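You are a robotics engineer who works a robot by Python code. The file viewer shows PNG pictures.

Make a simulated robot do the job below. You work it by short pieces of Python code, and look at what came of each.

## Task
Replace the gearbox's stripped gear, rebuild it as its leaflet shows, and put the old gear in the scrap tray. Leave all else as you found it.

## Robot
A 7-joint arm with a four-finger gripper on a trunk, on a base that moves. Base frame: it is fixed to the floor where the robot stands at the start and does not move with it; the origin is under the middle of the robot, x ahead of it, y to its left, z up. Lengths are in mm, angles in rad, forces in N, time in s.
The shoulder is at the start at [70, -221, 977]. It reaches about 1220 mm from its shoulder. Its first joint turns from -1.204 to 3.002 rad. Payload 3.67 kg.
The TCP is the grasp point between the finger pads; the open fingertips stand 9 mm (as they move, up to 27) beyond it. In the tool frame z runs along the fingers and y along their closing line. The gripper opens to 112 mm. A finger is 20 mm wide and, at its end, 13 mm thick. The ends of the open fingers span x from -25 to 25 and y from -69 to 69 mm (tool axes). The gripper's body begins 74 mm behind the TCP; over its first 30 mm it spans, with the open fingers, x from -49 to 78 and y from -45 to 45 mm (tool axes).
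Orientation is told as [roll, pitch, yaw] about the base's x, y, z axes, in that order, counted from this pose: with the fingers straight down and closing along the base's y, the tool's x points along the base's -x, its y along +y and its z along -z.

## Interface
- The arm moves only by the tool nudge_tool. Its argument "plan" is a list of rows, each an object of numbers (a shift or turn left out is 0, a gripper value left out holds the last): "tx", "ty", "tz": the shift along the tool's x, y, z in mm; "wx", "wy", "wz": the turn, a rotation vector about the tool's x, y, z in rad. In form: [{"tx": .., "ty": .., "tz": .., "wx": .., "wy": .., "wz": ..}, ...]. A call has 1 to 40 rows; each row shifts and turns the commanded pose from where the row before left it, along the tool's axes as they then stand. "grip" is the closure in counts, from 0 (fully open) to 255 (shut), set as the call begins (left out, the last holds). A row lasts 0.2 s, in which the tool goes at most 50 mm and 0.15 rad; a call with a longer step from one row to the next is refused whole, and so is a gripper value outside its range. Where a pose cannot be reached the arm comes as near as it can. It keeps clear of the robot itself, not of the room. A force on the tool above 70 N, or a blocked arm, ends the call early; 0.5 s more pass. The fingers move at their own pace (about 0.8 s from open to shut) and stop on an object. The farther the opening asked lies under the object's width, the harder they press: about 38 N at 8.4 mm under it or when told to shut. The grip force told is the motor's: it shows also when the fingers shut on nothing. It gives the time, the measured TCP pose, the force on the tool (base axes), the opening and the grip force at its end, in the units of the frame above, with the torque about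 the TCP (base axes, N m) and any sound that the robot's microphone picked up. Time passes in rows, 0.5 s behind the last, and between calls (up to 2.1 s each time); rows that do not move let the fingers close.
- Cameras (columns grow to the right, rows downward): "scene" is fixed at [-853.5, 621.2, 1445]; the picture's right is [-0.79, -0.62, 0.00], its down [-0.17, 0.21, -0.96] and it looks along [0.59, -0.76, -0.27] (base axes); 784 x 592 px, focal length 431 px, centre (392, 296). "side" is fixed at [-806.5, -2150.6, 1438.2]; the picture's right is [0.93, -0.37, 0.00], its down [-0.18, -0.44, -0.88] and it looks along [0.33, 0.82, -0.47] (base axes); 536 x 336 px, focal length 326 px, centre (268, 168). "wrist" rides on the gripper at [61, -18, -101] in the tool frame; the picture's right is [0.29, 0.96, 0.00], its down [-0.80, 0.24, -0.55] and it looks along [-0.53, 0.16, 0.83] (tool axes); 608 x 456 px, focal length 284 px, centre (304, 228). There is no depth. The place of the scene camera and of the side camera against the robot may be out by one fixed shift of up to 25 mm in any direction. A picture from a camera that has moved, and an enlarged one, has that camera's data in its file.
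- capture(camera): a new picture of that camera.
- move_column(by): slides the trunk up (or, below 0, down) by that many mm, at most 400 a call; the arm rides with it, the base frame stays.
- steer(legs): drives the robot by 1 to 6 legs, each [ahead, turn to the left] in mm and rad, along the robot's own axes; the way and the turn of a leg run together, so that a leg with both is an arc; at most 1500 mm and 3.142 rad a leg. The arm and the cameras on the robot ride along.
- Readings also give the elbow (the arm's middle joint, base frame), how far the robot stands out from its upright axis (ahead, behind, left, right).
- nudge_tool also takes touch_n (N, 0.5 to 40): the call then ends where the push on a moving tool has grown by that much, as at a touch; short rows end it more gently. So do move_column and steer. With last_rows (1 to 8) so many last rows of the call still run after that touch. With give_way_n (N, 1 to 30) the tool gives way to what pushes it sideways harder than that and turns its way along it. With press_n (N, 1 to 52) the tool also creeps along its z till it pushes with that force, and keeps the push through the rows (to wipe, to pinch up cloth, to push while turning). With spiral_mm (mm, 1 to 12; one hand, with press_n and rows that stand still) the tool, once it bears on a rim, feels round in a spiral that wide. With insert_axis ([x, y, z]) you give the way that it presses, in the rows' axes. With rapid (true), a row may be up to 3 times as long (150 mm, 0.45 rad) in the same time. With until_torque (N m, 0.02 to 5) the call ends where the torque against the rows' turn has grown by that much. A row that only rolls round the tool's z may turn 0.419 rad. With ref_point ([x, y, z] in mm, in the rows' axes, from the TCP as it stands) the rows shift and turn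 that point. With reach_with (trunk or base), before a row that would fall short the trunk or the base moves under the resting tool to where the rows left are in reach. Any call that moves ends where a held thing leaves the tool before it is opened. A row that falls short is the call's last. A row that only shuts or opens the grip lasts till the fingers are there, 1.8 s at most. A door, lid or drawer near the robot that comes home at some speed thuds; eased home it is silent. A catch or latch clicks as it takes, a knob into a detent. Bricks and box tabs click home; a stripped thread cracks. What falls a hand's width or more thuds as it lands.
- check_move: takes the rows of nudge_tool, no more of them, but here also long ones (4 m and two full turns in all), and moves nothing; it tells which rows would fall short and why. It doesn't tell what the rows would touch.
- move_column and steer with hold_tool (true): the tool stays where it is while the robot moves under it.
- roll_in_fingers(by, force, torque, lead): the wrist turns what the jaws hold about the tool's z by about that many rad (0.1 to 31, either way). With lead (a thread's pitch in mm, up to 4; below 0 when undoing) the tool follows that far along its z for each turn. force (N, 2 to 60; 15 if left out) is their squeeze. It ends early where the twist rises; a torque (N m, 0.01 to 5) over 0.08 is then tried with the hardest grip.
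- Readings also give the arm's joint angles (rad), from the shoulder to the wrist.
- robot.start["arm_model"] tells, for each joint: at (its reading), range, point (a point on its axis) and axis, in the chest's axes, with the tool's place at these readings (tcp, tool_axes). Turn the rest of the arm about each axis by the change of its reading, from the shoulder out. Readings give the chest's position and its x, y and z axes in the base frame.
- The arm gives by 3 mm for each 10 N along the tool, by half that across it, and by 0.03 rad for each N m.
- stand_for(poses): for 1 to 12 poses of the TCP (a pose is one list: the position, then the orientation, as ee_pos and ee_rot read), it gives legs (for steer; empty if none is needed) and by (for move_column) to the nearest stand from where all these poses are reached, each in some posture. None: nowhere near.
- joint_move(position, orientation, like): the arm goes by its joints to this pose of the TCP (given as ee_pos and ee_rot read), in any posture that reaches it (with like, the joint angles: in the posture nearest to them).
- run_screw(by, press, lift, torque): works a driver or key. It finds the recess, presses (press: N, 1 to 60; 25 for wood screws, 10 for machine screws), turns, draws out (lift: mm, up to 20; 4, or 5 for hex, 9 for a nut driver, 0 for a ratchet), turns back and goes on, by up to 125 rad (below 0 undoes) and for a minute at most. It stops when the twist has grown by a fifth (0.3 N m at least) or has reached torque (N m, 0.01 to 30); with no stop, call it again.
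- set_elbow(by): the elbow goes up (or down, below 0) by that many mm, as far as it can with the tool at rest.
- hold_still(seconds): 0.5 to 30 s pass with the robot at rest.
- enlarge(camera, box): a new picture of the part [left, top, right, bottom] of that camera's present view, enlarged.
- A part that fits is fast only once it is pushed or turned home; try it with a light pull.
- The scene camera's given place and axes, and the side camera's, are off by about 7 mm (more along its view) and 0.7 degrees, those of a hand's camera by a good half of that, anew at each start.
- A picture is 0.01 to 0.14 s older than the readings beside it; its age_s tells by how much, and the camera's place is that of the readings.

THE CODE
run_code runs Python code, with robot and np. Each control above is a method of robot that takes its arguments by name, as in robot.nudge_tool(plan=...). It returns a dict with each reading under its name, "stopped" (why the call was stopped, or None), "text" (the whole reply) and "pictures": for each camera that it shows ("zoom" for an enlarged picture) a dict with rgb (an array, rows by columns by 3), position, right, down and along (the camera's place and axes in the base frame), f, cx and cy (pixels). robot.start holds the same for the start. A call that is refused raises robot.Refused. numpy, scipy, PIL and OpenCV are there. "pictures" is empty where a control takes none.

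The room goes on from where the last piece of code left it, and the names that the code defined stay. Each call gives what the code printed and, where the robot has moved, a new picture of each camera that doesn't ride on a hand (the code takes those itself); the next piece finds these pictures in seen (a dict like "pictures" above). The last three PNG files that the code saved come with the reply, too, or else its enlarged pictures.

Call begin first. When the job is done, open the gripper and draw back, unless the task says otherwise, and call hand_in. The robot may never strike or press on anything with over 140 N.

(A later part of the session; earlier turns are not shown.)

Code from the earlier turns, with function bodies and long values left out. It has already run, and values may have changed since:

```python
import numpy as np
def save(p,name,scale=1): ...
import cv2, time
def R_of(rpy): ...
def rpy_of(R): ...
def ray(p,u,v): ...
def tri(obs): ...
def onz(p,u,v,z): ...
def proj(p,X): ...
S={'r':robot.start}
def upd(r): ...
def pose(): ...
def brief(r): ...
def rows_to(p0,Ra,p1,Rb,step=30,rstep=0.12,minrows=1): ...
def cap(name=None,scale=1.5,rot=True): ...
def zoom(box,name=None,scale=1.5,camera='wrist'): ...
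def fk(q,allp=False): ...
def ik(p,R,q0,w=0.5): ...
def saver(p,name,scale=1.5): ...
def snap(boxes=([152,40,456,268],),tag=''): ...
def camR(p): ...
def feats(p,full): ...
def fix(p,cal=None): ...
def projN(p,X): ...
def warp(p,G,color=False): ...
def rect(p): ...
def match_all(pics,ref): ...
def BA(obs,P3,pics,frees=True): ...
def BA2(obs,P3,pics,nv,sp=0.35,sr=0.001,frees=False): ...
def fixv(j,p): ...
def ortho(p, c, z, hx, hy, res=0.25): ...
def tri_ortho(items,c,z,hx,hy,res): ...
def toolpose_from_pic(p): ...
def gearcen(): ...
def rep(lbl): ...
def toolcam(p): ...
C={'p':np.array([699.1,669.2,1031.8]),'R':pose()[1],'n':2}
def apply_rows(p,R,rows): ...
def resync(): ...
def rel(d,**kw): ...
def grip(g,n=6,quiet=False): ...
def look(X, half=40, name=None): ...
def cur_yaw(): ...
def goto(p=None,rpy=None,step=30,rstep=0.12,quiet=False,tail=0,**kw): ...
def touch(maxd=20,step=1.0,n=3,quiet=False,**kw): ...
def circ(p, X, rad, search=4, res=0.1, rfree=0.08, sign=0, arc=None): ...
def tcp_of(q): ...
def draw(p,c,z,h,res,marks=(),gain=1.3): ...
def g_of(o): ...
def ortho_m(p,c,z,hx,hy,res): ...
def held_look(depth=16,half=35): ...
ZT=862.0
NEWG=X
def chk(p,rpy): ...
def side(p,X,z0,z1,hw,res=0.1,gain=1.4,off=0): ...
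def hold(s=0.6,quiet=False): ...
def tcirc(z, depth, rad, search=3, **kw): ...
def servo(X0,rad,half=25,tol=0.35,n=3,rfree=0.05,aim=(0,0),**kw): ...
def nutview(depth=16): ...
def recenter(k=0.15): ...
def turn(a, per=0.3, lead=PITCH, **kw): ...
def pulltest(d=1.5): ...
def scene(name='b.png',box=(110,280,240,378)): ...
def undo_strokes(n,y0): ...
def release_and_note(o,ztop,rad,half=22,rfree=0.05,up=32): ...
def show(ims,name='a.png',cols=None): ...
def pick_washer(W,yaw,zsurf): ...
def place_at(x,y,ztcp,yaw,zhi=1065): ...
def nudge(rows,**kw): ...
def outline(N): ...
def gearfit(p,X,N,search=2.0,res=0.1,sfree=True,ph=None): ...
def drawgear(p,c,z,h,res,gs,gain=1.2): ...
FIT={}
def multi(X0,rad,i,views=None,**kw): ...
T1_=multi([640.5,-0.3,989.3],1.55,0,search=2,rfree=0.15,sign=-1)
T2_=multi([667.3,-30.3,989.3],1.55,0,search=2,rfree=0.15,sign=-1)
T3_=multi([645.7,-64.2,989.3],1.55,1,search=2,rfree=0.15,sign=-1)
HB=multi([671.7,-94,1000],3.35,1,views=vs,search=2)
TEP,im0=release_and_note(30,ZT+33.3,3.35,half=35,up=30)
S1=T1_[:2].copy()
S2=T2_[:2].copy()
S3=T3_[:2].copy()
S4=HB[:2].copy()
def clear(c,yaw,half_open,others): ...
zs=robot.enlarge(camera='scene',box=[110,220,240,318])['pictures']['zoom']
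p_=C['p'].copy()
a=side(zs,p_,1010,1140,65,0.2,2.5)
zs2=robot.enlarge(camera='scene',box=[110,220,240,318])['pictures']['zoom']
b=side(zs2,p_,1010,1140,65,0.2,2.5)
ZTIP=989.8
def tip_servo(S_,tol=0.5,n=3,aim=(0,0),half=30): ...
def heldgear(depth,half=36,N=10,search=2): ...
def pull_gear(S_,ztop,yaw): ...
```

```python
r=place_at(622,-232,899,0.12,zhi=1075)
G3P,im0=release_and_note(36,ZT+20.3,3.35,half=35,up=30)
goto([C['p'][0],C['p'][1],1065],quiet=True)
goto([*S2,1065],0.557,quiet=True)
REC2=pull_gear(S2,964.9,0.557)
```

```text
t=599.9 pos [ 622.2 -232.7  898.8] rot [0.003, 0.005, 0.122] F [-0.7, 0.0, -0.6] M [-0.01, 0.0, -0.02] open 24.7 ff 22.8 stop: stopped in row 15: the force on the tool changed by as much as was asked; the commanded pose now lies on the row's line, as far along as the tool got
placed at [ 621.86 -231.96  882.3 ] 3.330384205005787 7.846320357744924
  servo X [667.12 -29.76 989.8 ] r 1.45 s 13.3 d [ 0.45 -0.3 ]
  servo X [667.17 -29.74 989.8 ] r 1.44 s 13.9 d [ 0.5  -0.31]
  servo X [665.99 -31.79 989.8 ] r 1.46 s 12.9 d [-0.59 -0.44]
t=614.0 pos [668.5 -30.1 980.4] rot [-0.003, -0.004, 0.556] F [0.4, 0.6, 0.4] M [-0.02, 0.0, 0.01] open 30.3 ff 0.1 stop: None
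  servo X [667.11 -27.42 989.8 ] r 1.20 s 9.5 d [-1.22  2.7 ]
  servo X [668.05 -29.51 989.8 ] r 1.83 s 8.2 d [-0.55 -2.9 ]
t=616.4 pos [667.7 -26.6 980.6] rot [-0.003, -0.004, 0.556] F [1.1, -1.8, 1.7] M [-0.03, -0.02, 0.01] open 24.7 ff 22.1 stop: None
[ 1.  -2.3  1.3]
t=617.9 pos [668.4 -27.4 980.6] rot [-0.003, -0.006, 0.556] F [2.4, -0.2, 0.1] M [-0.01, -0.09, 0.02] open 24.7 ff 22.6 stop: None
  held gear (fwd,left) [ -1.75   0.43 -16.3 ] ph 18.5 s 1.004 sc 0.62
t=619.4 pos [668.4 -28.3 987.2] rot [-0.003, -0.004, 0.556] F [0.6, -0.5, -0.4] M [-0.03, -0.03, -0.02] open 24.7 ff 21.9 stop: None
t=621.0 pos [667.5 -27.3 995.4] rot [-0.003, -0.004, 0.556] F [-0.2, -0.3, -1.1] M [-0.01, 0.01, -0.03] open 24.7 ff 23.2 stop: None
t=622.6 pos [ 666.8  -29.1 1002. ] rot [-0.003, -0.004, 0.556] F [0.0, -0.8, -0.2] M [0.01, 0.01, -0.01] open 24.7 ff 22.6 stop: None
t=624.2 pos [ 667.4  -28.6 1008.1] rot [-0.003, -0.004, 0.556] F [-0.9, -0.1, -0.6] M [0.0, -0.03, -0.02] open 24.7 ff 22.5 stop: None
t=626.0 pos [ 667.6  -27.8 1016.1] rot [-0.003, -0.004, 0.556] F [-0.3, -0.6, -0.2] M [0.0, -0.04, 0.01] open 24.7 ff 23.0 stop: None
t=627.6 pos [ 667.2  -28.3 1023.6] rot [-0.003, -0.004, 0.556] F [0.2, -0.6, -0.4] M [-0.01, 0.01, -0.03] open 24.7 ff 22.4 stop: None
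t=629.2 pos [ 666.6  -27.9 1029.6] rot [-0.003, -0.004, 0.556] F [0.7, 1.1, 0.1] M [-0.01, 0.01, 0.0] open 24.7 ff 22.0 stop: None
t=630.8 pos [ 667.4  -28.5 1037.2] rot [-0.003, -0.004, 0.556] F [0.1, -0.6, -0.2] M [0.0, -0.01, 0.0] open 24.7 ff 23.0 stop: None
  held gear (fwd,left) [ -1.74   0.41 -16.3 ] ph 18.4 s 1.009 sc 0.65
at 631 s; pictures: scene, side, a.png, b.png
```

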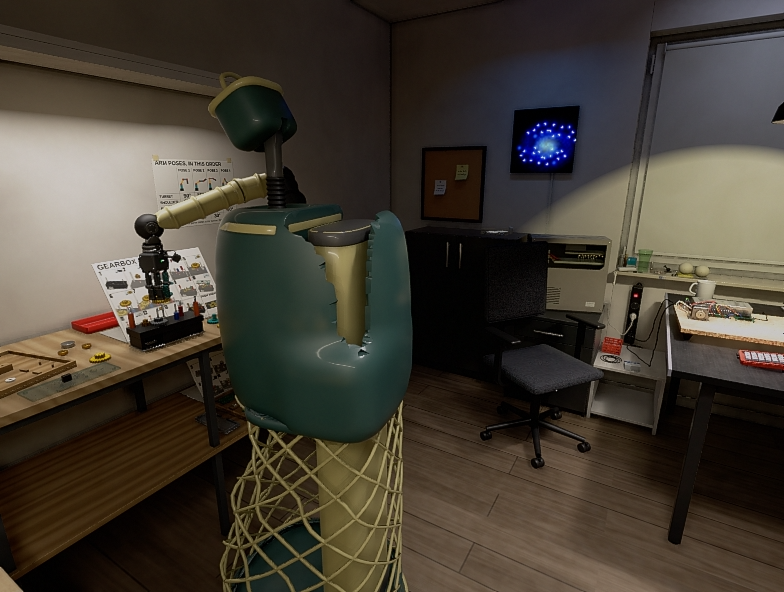

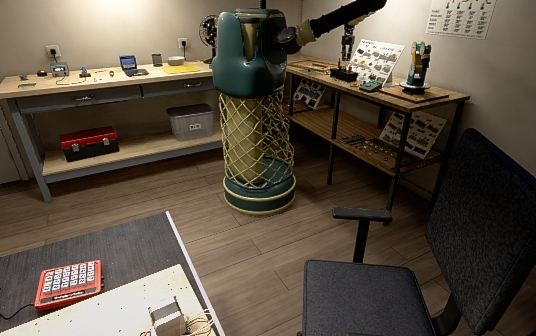

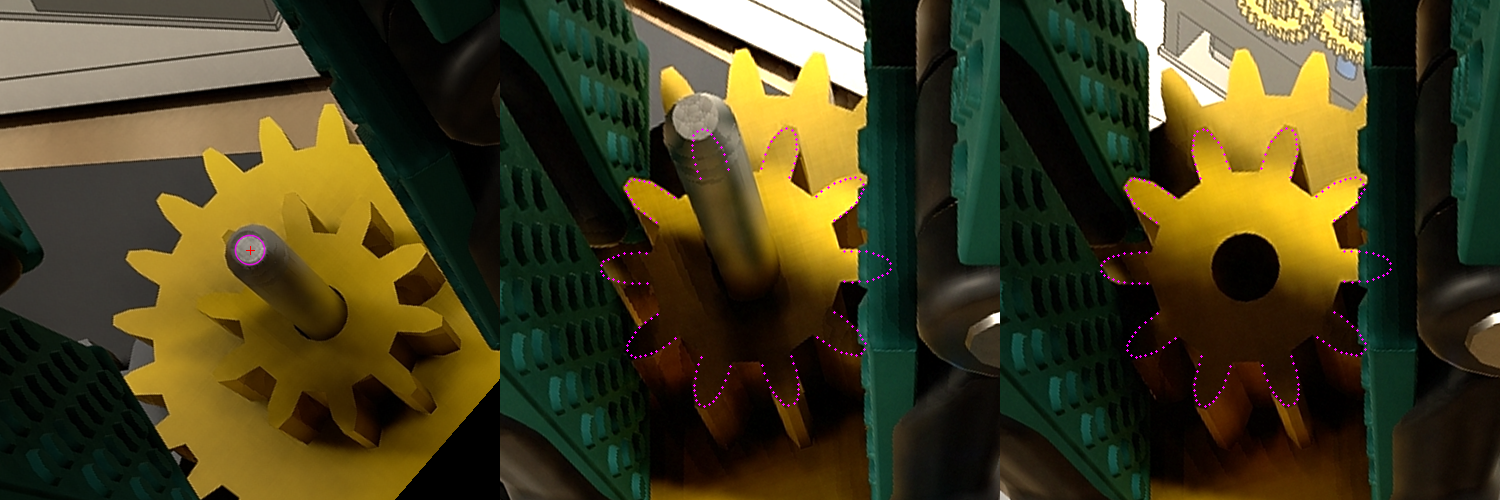

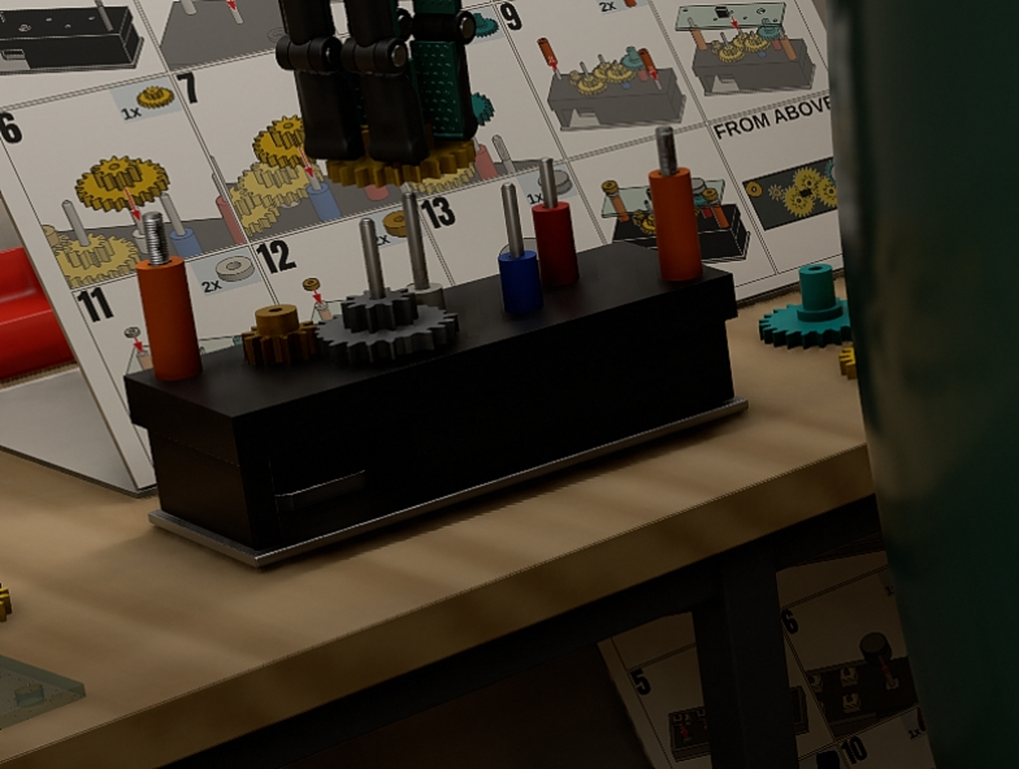

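```python
r=place_at(724,188,898.3,0.12,zhi=1075)
G2P,im0=release_and_note(36,ZT+20.3,3.35,half=35,up=30)
goto([C['p'][0],C['p'][1],1065],quiet=True)
grip(g_of(70),n=1,quiet=True)
goto([S1[0]+25,S1[1]+10,1050],0.12,quiet=True,tail=2)
z=look([648,10,950],48); GZ=z
fp=gearfit(z,np.array([*S1,953.9]),10,search=1.2); fm=gearfit(z,np.array([662.8,34,943.2]),10,search=1.5)
print(fp,np.degrees(fp[1]),fm,np.degrees(fm[1]))
show([drawgear(z,(648,10),950,45,0.1,[(fp[0],fp[1],10),(fm[0],fm[1],10)])])
for k in range(-2,7):
    y=fp[1]+np.radians(36*k-90)
    print('G1',round(y,3),clear(S1,y,21,[(S2,3),(S3,3)]),clear(S1,y,13,[(np.array([662.8,34]),9),(S2,7.5)]))
```

```text
t=639.4 pos [724.  189.5 896.1] rot [0.003, 0.001, 0.127] F [-0.6, -0.5, 0.3] M [0.03, -0.03, 0.02] open 24.7 ff 22.2 stop: stopped in row 13: the force on the tool changed by as much as was asked; the commanded pose now lies on the row's line, as far along as the tool got
placed at [718.39 188.51 882.3 ] 3.3276625493139758 12.745750415649153
(array([640.13,   0.59, 953.9 ]), np.float64(0.5423625237804246), np.float64(1.0140872481320538), np.float64(0.5866338349726293)) 31.075083578682076 (array([662.44,  34.24, 943.2 ]), np.float64(0.3834852197415069), np.float64(1.023386667169069), np.float64(0.8764976830948571)) 21.972084596835305
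G1 -2.285 [ 0.9 19.7] [7.2 4.4]
G1 -1.657 [-0.  35.7] [ 1.7 -4.3]
G1 -1.028 [12.5 29.5] [-0.8  8. ]
G1 -0.4 [ 8.2 18.9] [2.7 3.7]
G1 0.228 [-3.  24.7] [-5.1  0.1]
G1 0.857 [ 0.9 19.7] [7.2 4.4]
G1 1.485 [-0.  35.7] [ 1.7 -4.3]
G1 2.113 [12.5 29.5] [-0.8  8. ]
G1 2.741 [ 8.2 18.9] [2.7 3.7]
at 646 s; pictures: scene, side, a.png
```

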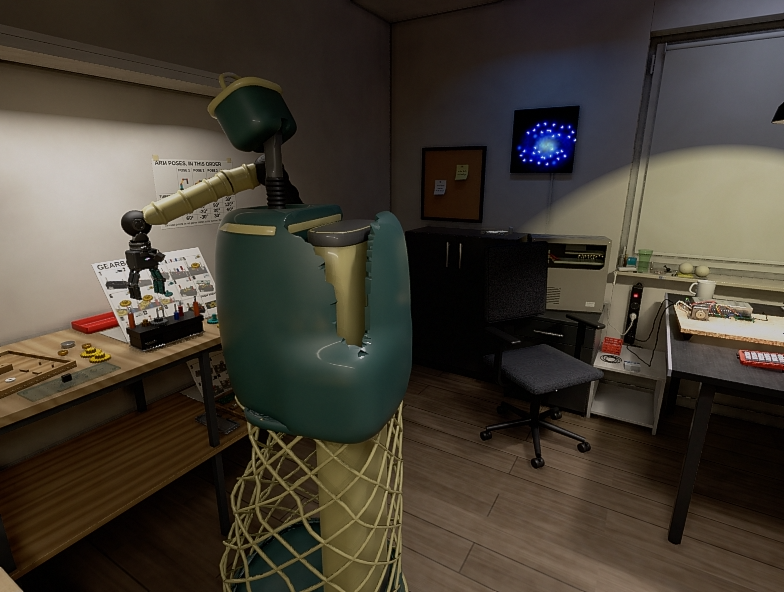

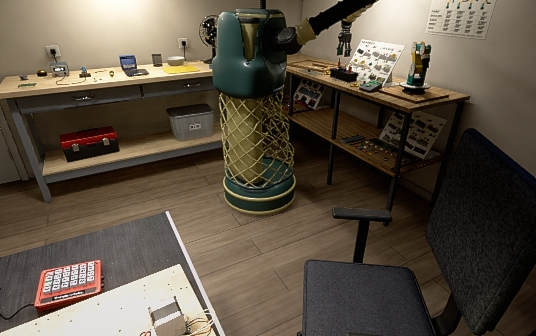

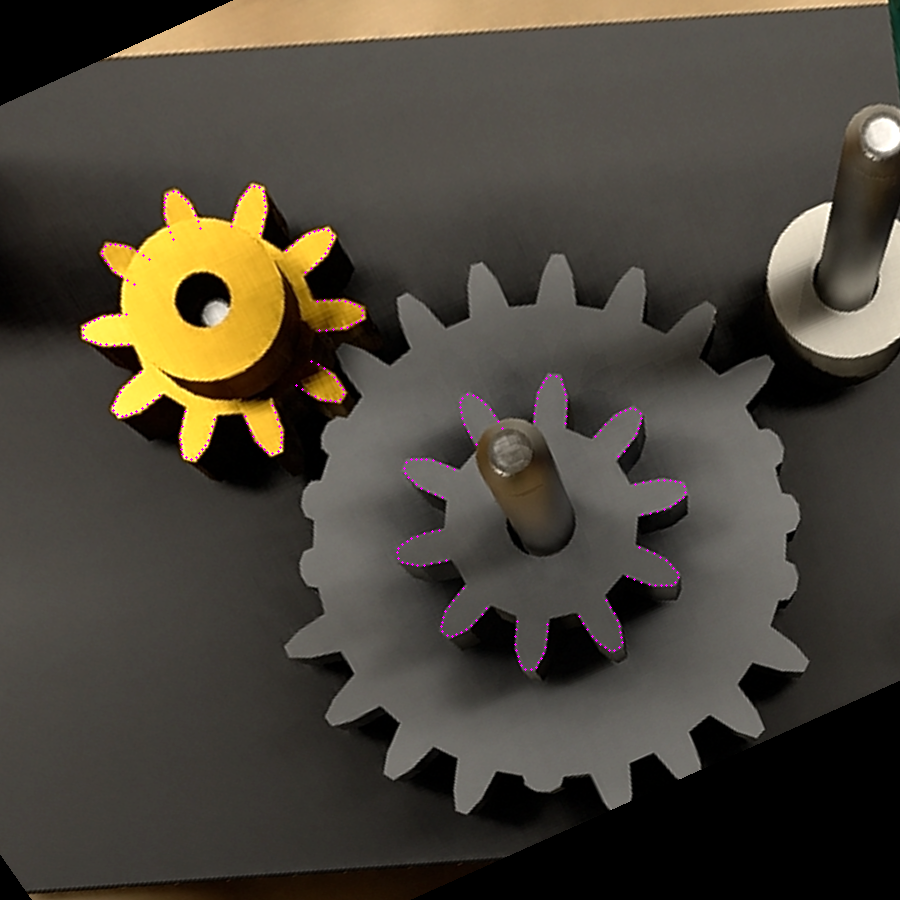

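```python
def pull_gear(S_,ztop,yaw,depth=16.3,op=30):
    goto([*S_,1050],yaw,quiet=True); grip(g_of(op),n=2,quiet=True)
    goto([*S_,1024],yaw,step=6,quiet=True,tail=1)
    z,X,r_=tip_servo(S_,tol=0.7); im=draw(z,X,ZTIP,25,0.1,[(X,r_)],1.0)
    r=goto([C['p'][0],C['p'][1],ztop+depth],yaw,step=2,touch_n=3)
    if r['stopped']: show([im]); scene(); return None
    grip(g_of(26),n=1,quiet=True); grip(g_of(17),n=4); print(recenter()); hold()
    rec=dict(p=C['p'].copy(),yaw=S['r']['ee_rot'][2]); a=heldgear(depth)
    n=int(np.ceil((ZTIP+4-(ztop-20.3))/7))
    for k in range(n):
        r=nudge([dict(tz=-1.4)]*5+[dict(tx=0.)]*2,touch_n=4); brief(r)
        if r['stopped']: break
    b=heldgear(depth); show([im,a[3],b[3]]); scene(); return rec
REC1=pull_gear(S1,953.9,-0.4,depth=17.8,op=29.5)
```

```text
servo X [641.53  -1.1  989.8 ] r 1.42 s 14.4 d [-0.86 -0.88]
  servo X [641.86  -1.   989.8 ] r 1.41 s 14.7 d [0.05 0.13]
t=656.0 pos [640.9  -1.8 972.4] rot [-0.002, 0.001, -0.403] F [0.3, -0.3, 0.1] M [-0.01, 0.0, -0.03] open 28.6 ff 0.1 stop: None
t=657.8 pos [641.2  -1.8 972.3] rot [0.0, 0.003, -0.401] F [-0.7, -0.5, 1.3] M [0.0, 0.0, 0.02] open 24.5 ff 22.1 stop: None
[0.  0.2 0.8]
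t=658.9 pos [641.2  -1.8 972.3] rot [0.0, 0.003, -0.401] F [-0.8, 0.2, 0.9] M [0.01, 0.01, 0.0] open 24.5 ff 22.8 stop: None
  held gear (fwd,left) [ -0.61  -0.11 -17.8 ] ph 18.0 s 1.009 sc 0.42
t=660.5 pos [640.2  -0.3 980.8] rot [0.0, 0.003, -0.401] F [0.1, 1.7, 0.5] M [0.0, 0.0, 0.0] open 24.5 ff 22.6 stop: None
t=662.1 pos [639.5  -1.3 987.1] rot [0.0, 0.003, -0.401] F [0.0, 0.2, -0.2] M [0.02, -0.02, 0.01] open 24.5 ff 23.2 stop: None
t=663.7 pos [639.7  -0.1 993.7] rot [0.0, 0.003, -0.401] F [-0.1, 0.4, -0.6] M [0.01, -0.03, 0.0] open 24.5 ff 22.7 stop: None
t=665.3 pos [ 640.8   -0.7 1001.3] rot [0.0, 0.003, -0.401] F [0.3, 1.4, 0.1] M [-0.02, 0.02, -0.05] open 24.5 ff 22.8 stop: None
t=667.0 pos [ 641.6   -0.4 1009.8] rot [0.0, 0.003, -0.401] F [-0.2, 0.3, -0.1] M [0.0, -0.02, 0.02] open 24.5 ff 23.0 stop: None
t=668.5 pos [ 639.9   -1.6 1014.8] rot [0.0, 0.003, -0.401] F [0.8, -0.5, -0.2] M [-0.02, -0.01, 0.0] open 24.5 ff 22.6 stop: None
t=670.1 pos [ 640.3   -0.3 1022.4] rot [0.0, 0.003, -0.401] F [0.0, 0.8, -0.1] M [-0.01, 0.0, 0.0] open 24.5 ff 22.8 stop: None
t=671.7 pos [ 640.5   -0.8 1027.7] rot [0.0, 0.003, -0.401] F [0.7, 0.4, 0.6] M [0.03, 0.03, 0.0] open 24.5 ff 22.8 stop: None
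t=673.3 pos [ 640.7   -2.2 1036.2] rot [0.0, 0.003, -0.401] F [0.1, 0.8, 0.3] M [0.01, 0.02, -0.05] open 24.5 ff 22.9 stop: None
  held gear (fwd,left) [ -0.57  -0.13 -17.8 ] ph 18.0 s 1.003 sc 0.42
at 673 s; pictures: scene, side, a.png, b.png
```

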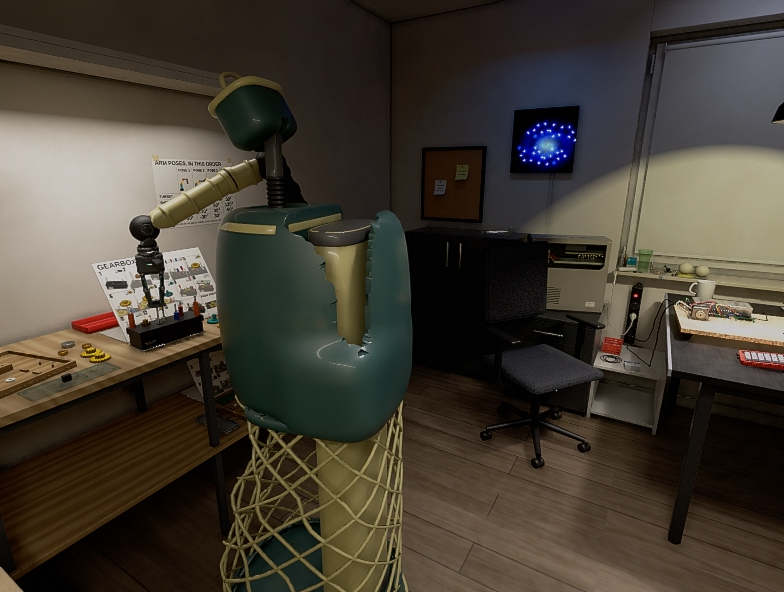

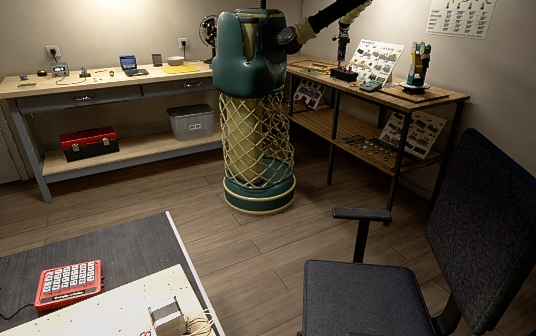

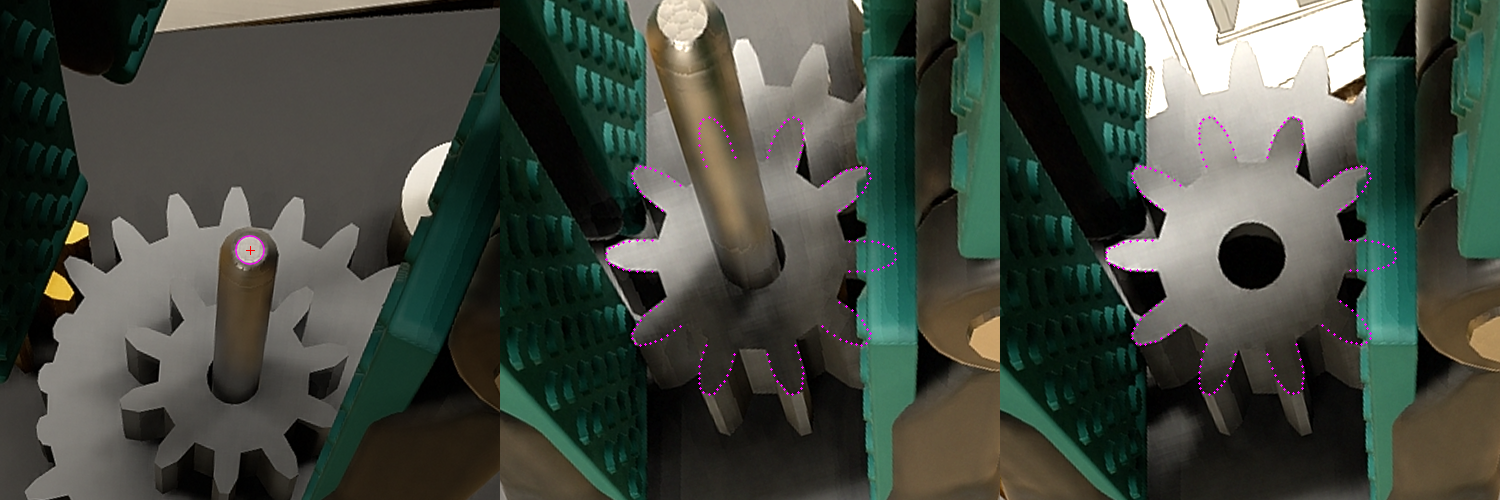

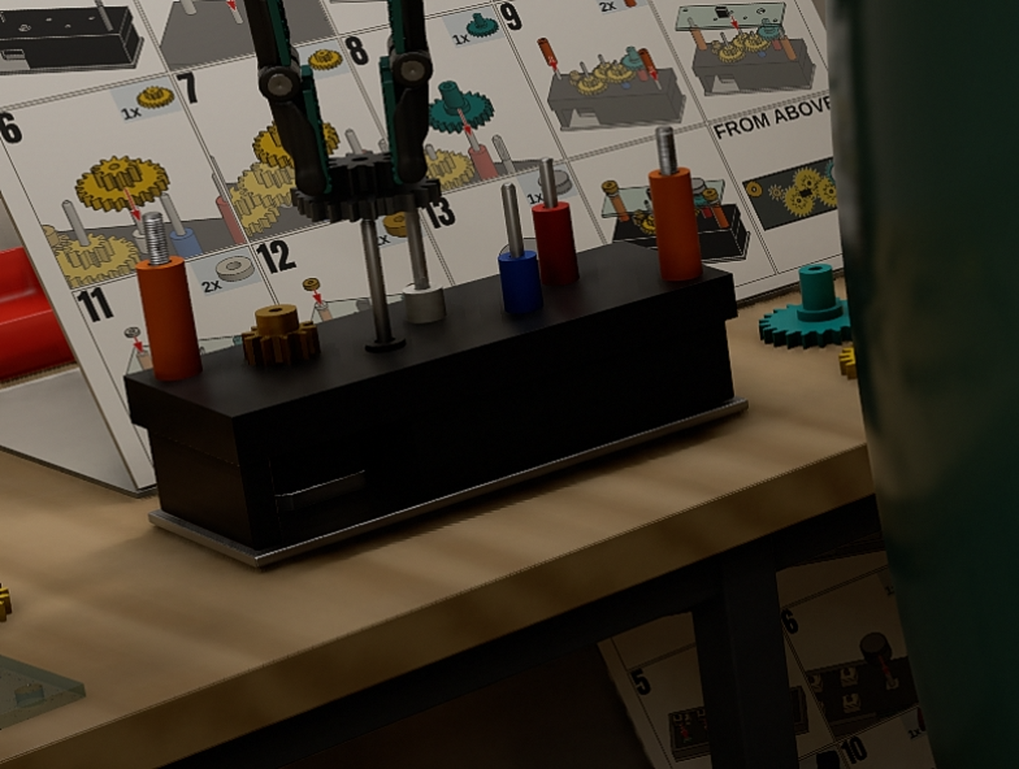

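```python
r=place_at(558,135,900,0.12,zhi=1075)
OLDP,im0=release_and_note(36,ZT+20.3,3.35,half=35,up=30)
goto([C['p'][0],C['p'][1],1000],quiet=True); grip(g_of(70),n=1,quiet=True)
goto([675,190,980],0.12,quiet=True,tail=2)
z=look([685,188,875],62)
f1=gearfit(z,NEWG*[1,1,0]+[0,0,ZT+20.3],10); f1w=gearfit(z,NEWG*[1,1,0]+[0,0,ZT+8.1],22)
f2=gearfit(z,np.array([720,188.5,ZT+20.3]),10,search=3); f2w=gearfit(z,np.array([720,188.5,ZT+8.1]),22,search=3)
for f in (f1,f1w,f2,f2w): print(f[0],np.degrees(f[1]).round(1),f[2:])
show([im0,drawgear(z,(685,188),875,68,0.17,[(f1[0],f1[1],10),(f1w[0],f1w[1],22),(f2[0],f2[1],10),(f2w[0],f2w[1],22)],1.0)])
```

```text
t=681.1 pos [557.4 134.5 899.5] rot [-0.001, -0.002, 0.12] F [-0.2, -0.5, -0.1] M [-0.04, 0.02, -0.02] open 24.5 ff 22.4 stop: stopped in row 12: the force on the tool changed by as much as was asked; the commanded pose now lies on the row's line, as far along as the tool got
placed at [556.13 133.94 882.3 ] 3.3484350924448103 9.816248824584527
[651.52 187.2  882.3 ] 24.8 (np.float64(1.005799457455321), np.float64(0.9009113858636795))
[651.49 187.26 870.1 ] 14.8 (np.float64(1.0026824909025824), np.float64(0.7553831793612518))
[719.42 189.51 882.3 ] 25.1 (np.float64(1.0082271335428892), np.float64(0.9042600404793542))
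[719.37 189.55 870.1 ] 12.0 (np.float64(1.003257365802742), np.float64(0.8924381885587703))
at 687 s; pictures: scene, side, a.png
```

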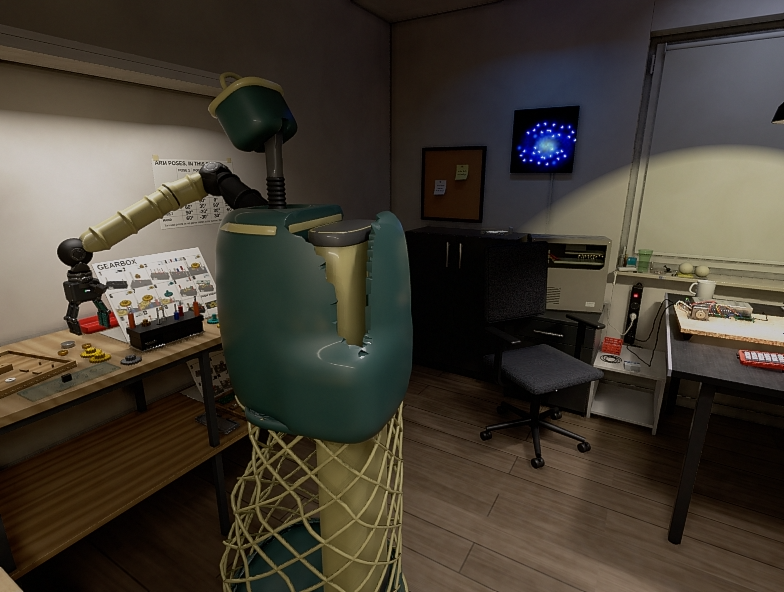

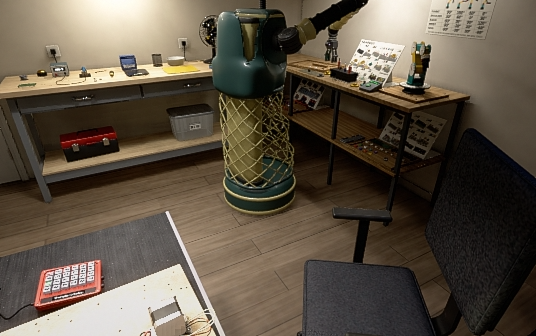

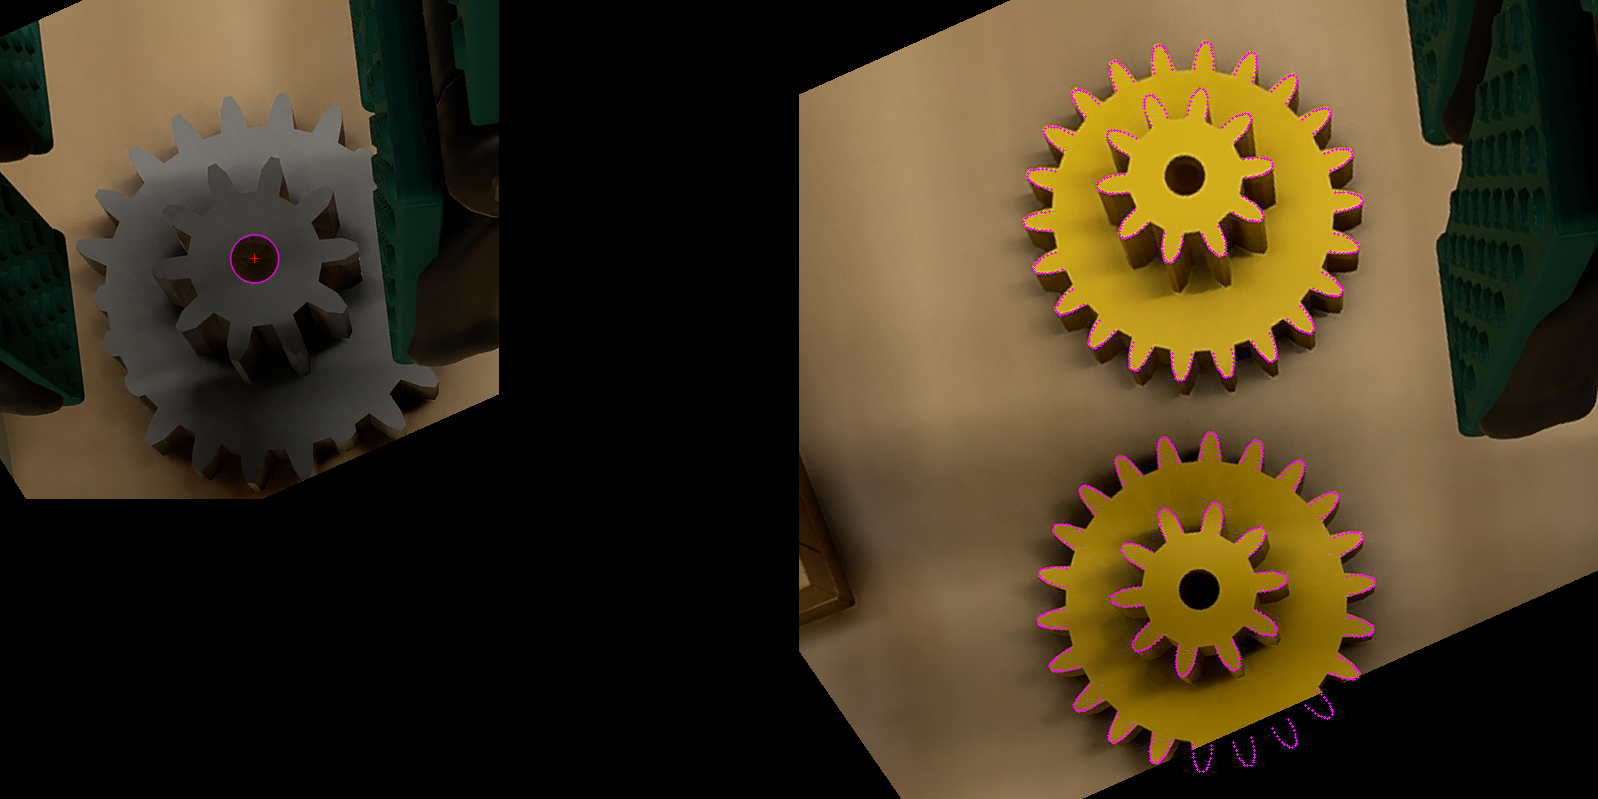

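```python
def pick_gear(P,yaw,depth,op=32):
    X0=np.array([P[0],P[1],ZT+20.3])
    goto([P[0],P[1],max(C['p'][2],960)],yaw,quiet=True); grip(g_of(op),n=2,quiet=True)
    goto([P[0],P[1],X0[2]+33],yaw,step=12,quiet=True,tail=1)
    z,X,r_=servo(X0,3.35,half=30,tol=0.7)
    r=goto([C['p'][0],C['p'][1],X0[2]+depth],yaw,step=3,touch_n=3,quiet=True)
    z,X,r_=servo(X0,3.35,half=30,tol=0.7,n=2)
    grip(g_of(26),n=1,quiet=True); r=grip(g_of(16),n=4); zt=tcp_of(look(X0))[0][2]
    dep=(C['p'][2]*2+zt+r['ee_pos'][2])/4-X0[2]
    rel([0,0,25],step=5,quiet=True)
    a=heldgear(dep); b=heldgear(dep+12.2,N=22); print('depth',dep)
    return dep,a,b
dep,a,b=pick_gear(f1[0],0.119,17.8)
goto([C['p'][0],C['p'][1],1060],quiet=True)
def mesh_phase(Sa,pha,Sb):
    # pinion (10) at Sa with phase pha -> phase of the wheel (22) at Sb
    th=np.arctan2(*(Sb-Sa)[::-1]); P=2*np.pi/10
    a=(pha-th+P/2)%P-P/2
    return (th+np.pi-a*10/22+np.pi/22)%(2*np.pi/22)
MP=FIT['mp'][0][:2]
for (Sa,pa,Sb,nm) in [(MP,FIT['mp'][1],S1,'w1'),(S2,FIT['p2'][1],S3,'w3'),(S3,FIT['p3'][1],S4,'w4'),(S1,np.radians(31.1),S2,'w2')]:
    print(nm,np.degrees(mesh_phase(Sa,pa,Sb)),np.degrees(FIT[nm][1]))
def yaw_for(ph_need,ph_tool,near):
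    P=2*np.pi/22; y=ph_need-ph_tool; return y+P*np.round((near-y)/P)
Y1=yaw_for(mesh_phase(MP,np.radians(22.0),S1),b[1],-0.42); print(Y1)
show([a[3],b[3]])
```

```text
servo X [650.67 187.01 882.3 ] r 3.32 s 11.3 d [-1.04 -2.64]
  servo X [651.07 187.45 882.3 ] r 3.32 s 10.9 d [0.41 0.32]
  servo X [652.03 186.07 882.3 ] r 3.30 s 11.1 d [0.36 0.8 ]
  servo X [650.83 186.84 882.3 ] r 3.32 s 11.5 d [-0.1  -0.24]
t=694.6 pos [652.4 187.3 900.4] rot [-0.003, 0.004, 0.119] F [0.4, -0.2, -0.3] M [0.03, -0.02, 0.01] open 24.2 ff 33.6 stop: None
  held gear (fwd,left) [  0.33  -0.04 -17.67] ph 17.9 s 0.999 sc 0.72
  held gear (fwd,left) [  0.37   0.07 -29.87] ph 8.2 s 1.007 sc 0.46
depth 17.673813516945643
w1 15.915816368073413 15.946728526432375
w3 3.4445057880539887 3.419088051366349
w4 6.943151963764089 6.485210674129108
w2 4.7572663356198275 4.393713955469658
-0.43571927155742984
at 698 s; pictures: scene, side, a.png
```

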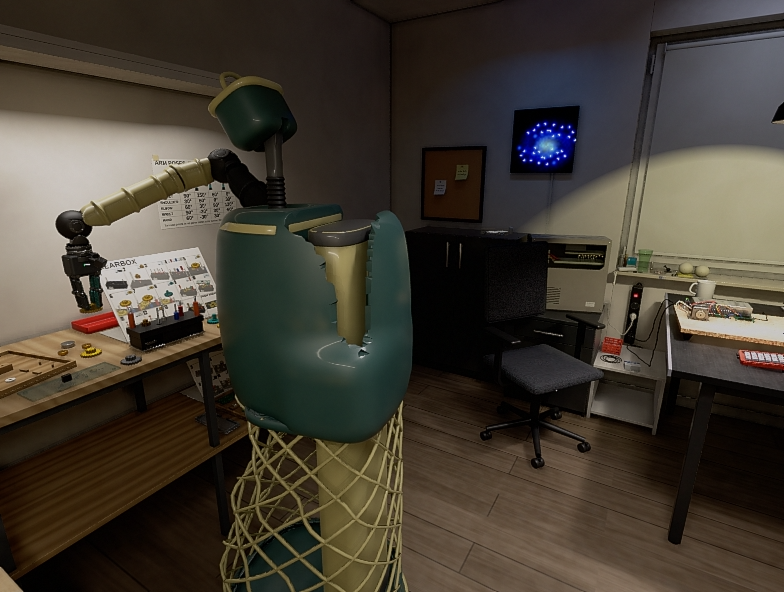

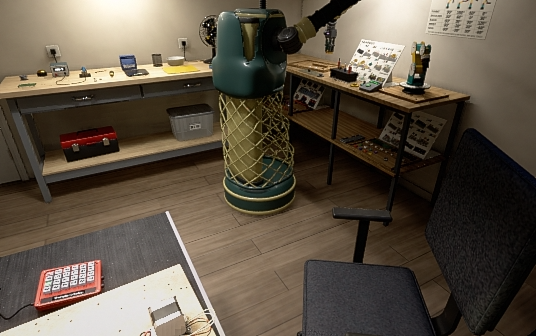

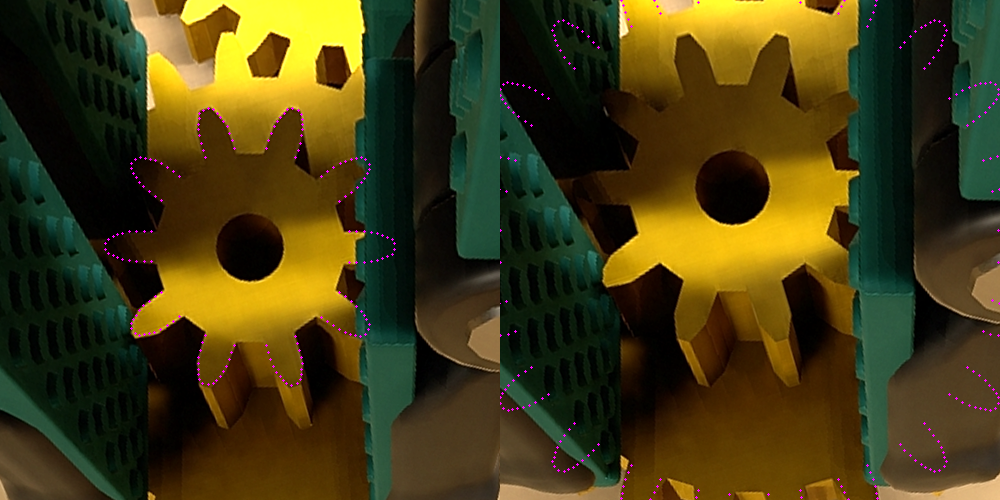

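```python
def off_world(Xt,yaw): return np.array([np.cos(yaw)*Xt[0]-np.sin(yaw)*Xt[1],np.sin(yaw)*Xt[0]+np.cos(yaw)*Xt[1]])
OFF=off_world(a[0],Y1)
goto([*(S1-OFF),1060],Y1,quiet=True); goto([*(S1-OFF),1033],Y1,step=7,tail=2)
p=fix(cap()); im=np.ascontiguousarray(p['rgb'].copy())
for X in ([*S1,ZTIP],[*S2,ZTIP],[*S3,ZTIP],[*S4,ZTIP],[*MP,943.2],[675.3,70.5,1003],[634.5,-133,1003]):
    cv2.drawMarker(im,tuple(int(x) for x in proj(p,X)),(255,0,255),cv2.MARKER_CROSS,7,1)
saver(dict(rgb=im),'a.png',2); scene()
```

```text
t=701.0 pos [ 641.    -0.4 1032. ] rot [0.003, -0.003, -0.435] F [0.1, -1.4, -0.7] M [0.02, 0.0, -0.02] open 24.2 ff 33.6 stop: None
at 701 s; pictures: scene, side, a.png, b.png
```

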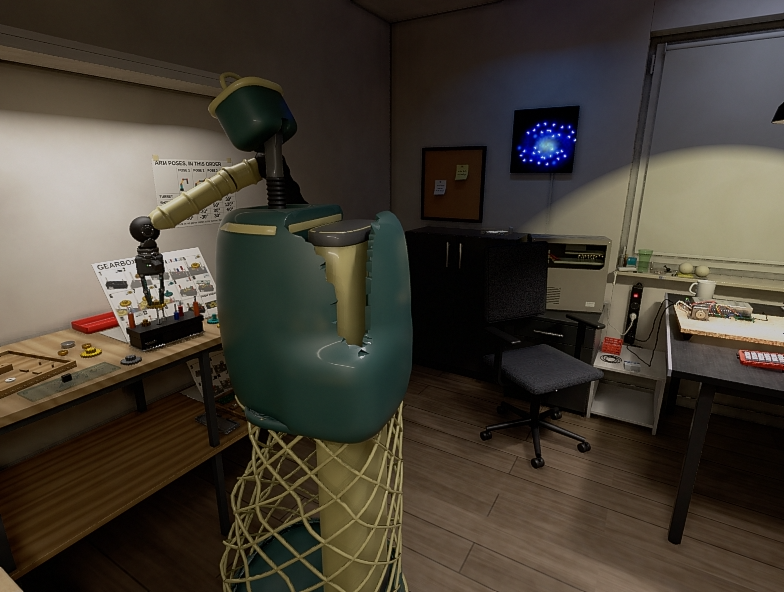

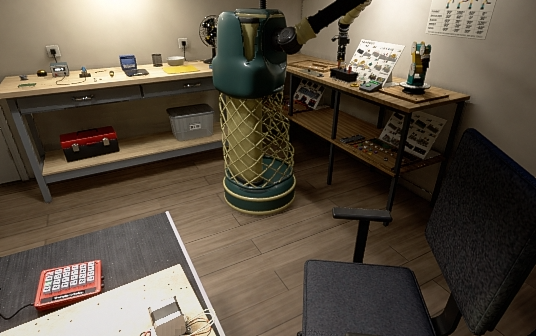

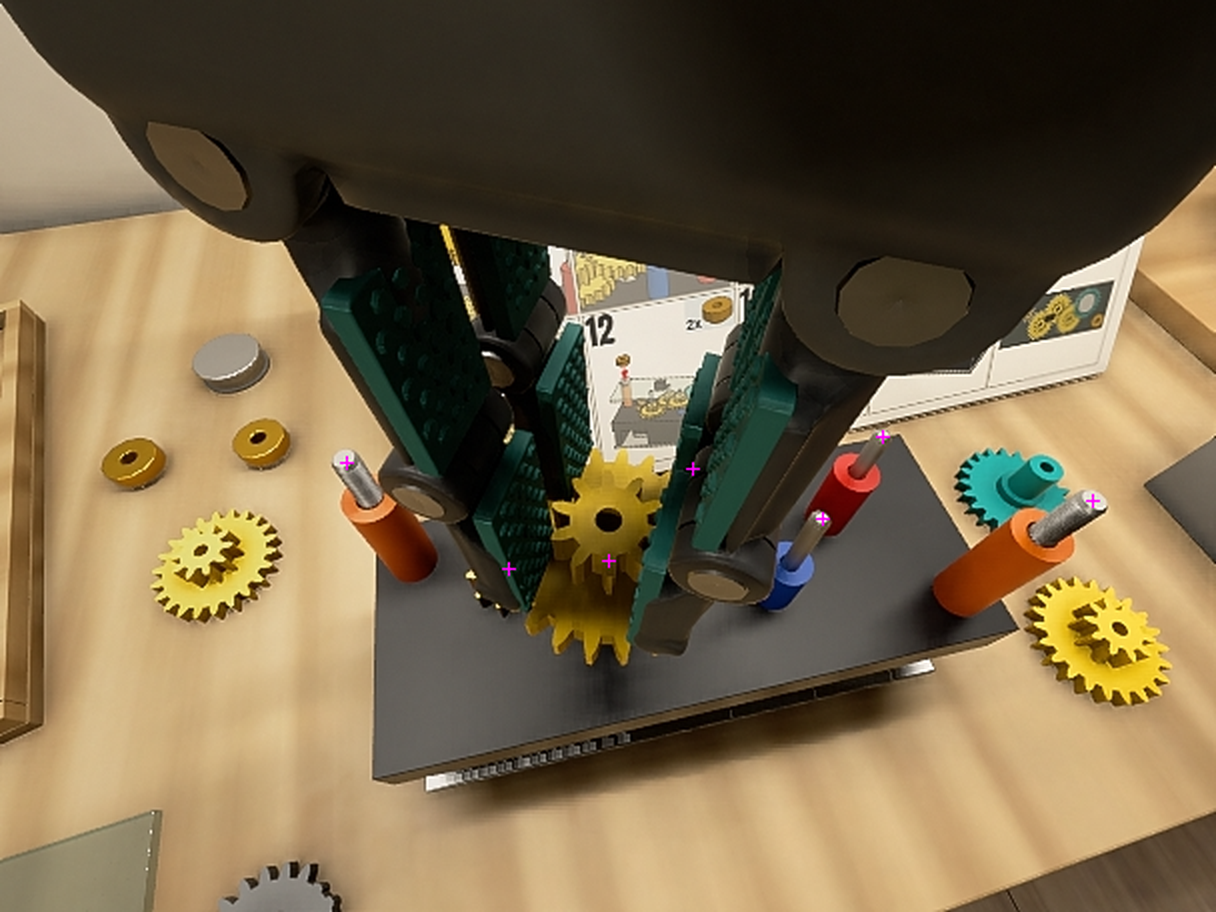

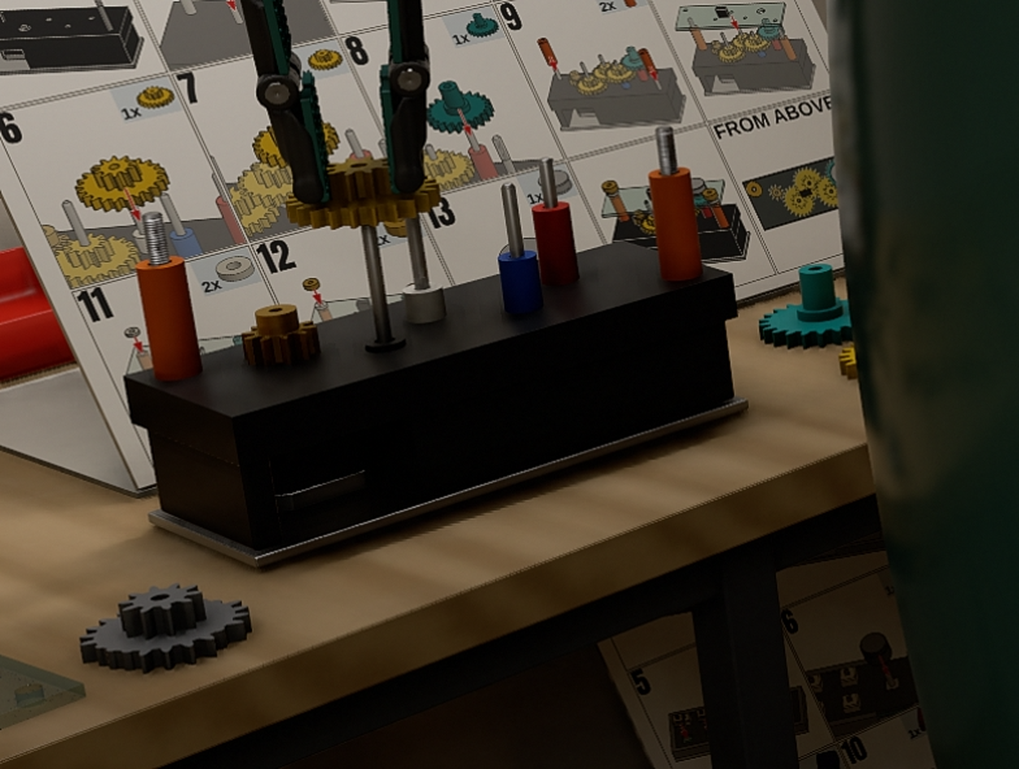

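```python
LM={'S1':(np.array([*S1,ZTIP]),1.45),'S2':(np.array([*S2,ZTIP]),1.45),'S3':(np.array([*S3,ZTIP]),1.45),'S4':(np.array([*S4,ZTIP]),1.45),'L':(np.array([675.4,70.5,1003.2]),2.95),'R':(np.array([634.6,-133.2,1003.2]),2.95)}
def locate(names,sz=0.6,showit=True):
    A=np.diag([1e-3,1e-3,1/sz**2]);bb=np.zeros(3);ims=[];rows=[]
    for n in names:
        X0,rad=LM[n]; z=look(X0,10); X,r_,s=circ(z,X0,rad,search=2.2,rfree=0.1,sign=-1,res=0.05)
        d=X-z['position'];d/=np.linalg.norm(d);M=np.eye(3)-np.outer(d,d)
        A=A+M/0.15**2;bb=bb+M@(X0-X)/0.15**2; rows.append((n,M,X0-X,r_,s)); ims.append(draw(z,X0,X0[2],7,0.05,[(X,r_)],1.0))
    dl=np.linalg.solve(A,bb); t,R=tcp_of(z)
    for n,M,e,r_,s in rows: print('   ',n,'raw',e[:2],'res %.2f r %.2f s %.1f'%(np.linalg.norm(M@(e-dl)),r_,s))
    print('  true tcp',t+dl,'cmd',C['p'],'rpy',np.round(rpy_of(R),4).tolist())
    if showit: show(ims,'c.png')
    return t+dl,R
t,R=locate(['S3','S4','L','R'])
def bore_pos(t,R,Xt,depth): return t+R@np.array([-Xt[0],Xt[1],depth])
print('bore bottom',bore_pos(t,R,a[0],dep+20.3),'shaft',S1)
```

```text
S3 raw [-0.17 -0.16] res 0.30 r 1.51 s 18.0
    S4 raw [-0.64  0.6 ] res 0.33 r 1.55 s 14.1
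    L raw [-1.45 -1.17] res 0.54 r 2.98 s 13.8
    R raw [-0.27  0.21] res 0.29 r 2.96 s 12.8
  true tcp [ 640.73   -0.37 1031.46] cmd [ 640.75    0.16 1032.85] rpy [0.0048, -0.0035, -0.4337]
bore bottom [641.22  -0.44 993.49] shaft [640.99   0.08]
at 701 s; pictures: c.png
```

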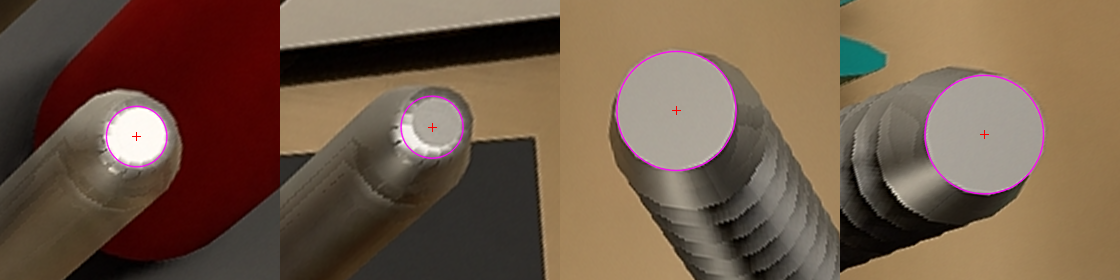

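```python
def lower_to(zt,step=1.0,n=3.5,chunk=10):
    while C['p'][2]-zt>0.3:
        d=min(chunk,C['p'][2]-zt); k=int(np.ceil(d/step))
        tv=C['R'].T@np.array([0,0,-d/k])
        r=nudge([dict(tx=float(tv[0]),ty=float(tv[1]),tz=float(tv[2]))]*k,touch_n=n); brief(r)
        if r['stopped']: return r
        F=np.array(hold(0.5,True)['force'])
        if np.hypot(F[0],F[1])>1.2: print('   ease',F); rel([0.2*F[0],0.2*F[1],0],quiet=True)
    return r
rel([-0.2,0.4,0],quiet=True)
r=lower_to(985,step=0.8)
if not r['stopped']: r=lower_to(968,step=0.6,chunk=6)
hold(); z=held_look(dep,45); saver(z,'a.png'); scene()
```

```text
t=704.5 pos [ 638.7    1.8 1022.3] rot [0.002, -0.003, -0.439] F [-0.1, -0.5, -0.4] M [0.01, 0.0, -0.03] open 24.2 ff 33.6 stop: None
t=708.0 pos [ 638.9    0.2 1010.2] rot [0.002, -0.003, -0.436] F [-0.3, 0.2, -0.2] M [0.0, 0.03, -0.01] open 24.2 ff 33.4 stop: None
t=711.5 pos [ 638.5    1.2 1000.7] rot [0.002, -0.003, -0.436] F [0.6, -0.5, 0.6] M [-0.01, -0.03, 0.03] open 24.2 ff 33.9 stop: None
t=715.0 pos [639.8  -1.3 990.8] rot [0.0, -0.005, -0.436] F [0.2, 0.3, 0.1] M [0.01, -0.01, 0.02] open 24.2 ff 33.9 stop: None
t=717.7 pos [638.8   0.6 983.8] rot [0.004, -0.007, -0.435] F [1.9, -0.3, -0.7] M [-0.03, -0.04, 0.01] open 24.2 ff 33.7 stop: None
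   ease [ 1.6 -1.  -0.7]
t=720.7 pos [640.5   0.4 978.1] rot [0.001, -0.004, -0.438] F [0.0, -2.0, 0.7] M [-0.03, -0.06, 0.0] open 24.2 ff 33.2 stop: None
   ease [ 0.9 -1.8  0.8]
t=724.1 pos [640.4  -0.5 971.6] rot [0.005, -0.002, -0.435] F [0.0, 0.4, 0.5] M [-0.03, -0.03, 0.03] open 24.2 ff 33.3 stop: None
t=725.9 pos [640.8  -0.8 971.6] rot [0.002, -0.005, -0.436] F [0.3, 0.8, 1.4] M [0.02, 0.01, 0.0] open 24.2 ff 33.5 stop: stopped in row 4: the force on the tool changed by as much as was asked; the commanded pose now lies on the row's line, as far along as the tool got
t=726.5 pos [640.8  -0.8 971.6] rot [0.002, -0.005, -0.436] F [0.2, 1.1, 1.5] M [0.04, -0.01, -0.02] open 24.2 ff 33.6 stop: None
at 726 s; pictures: scene, side, a.png, b.png
```

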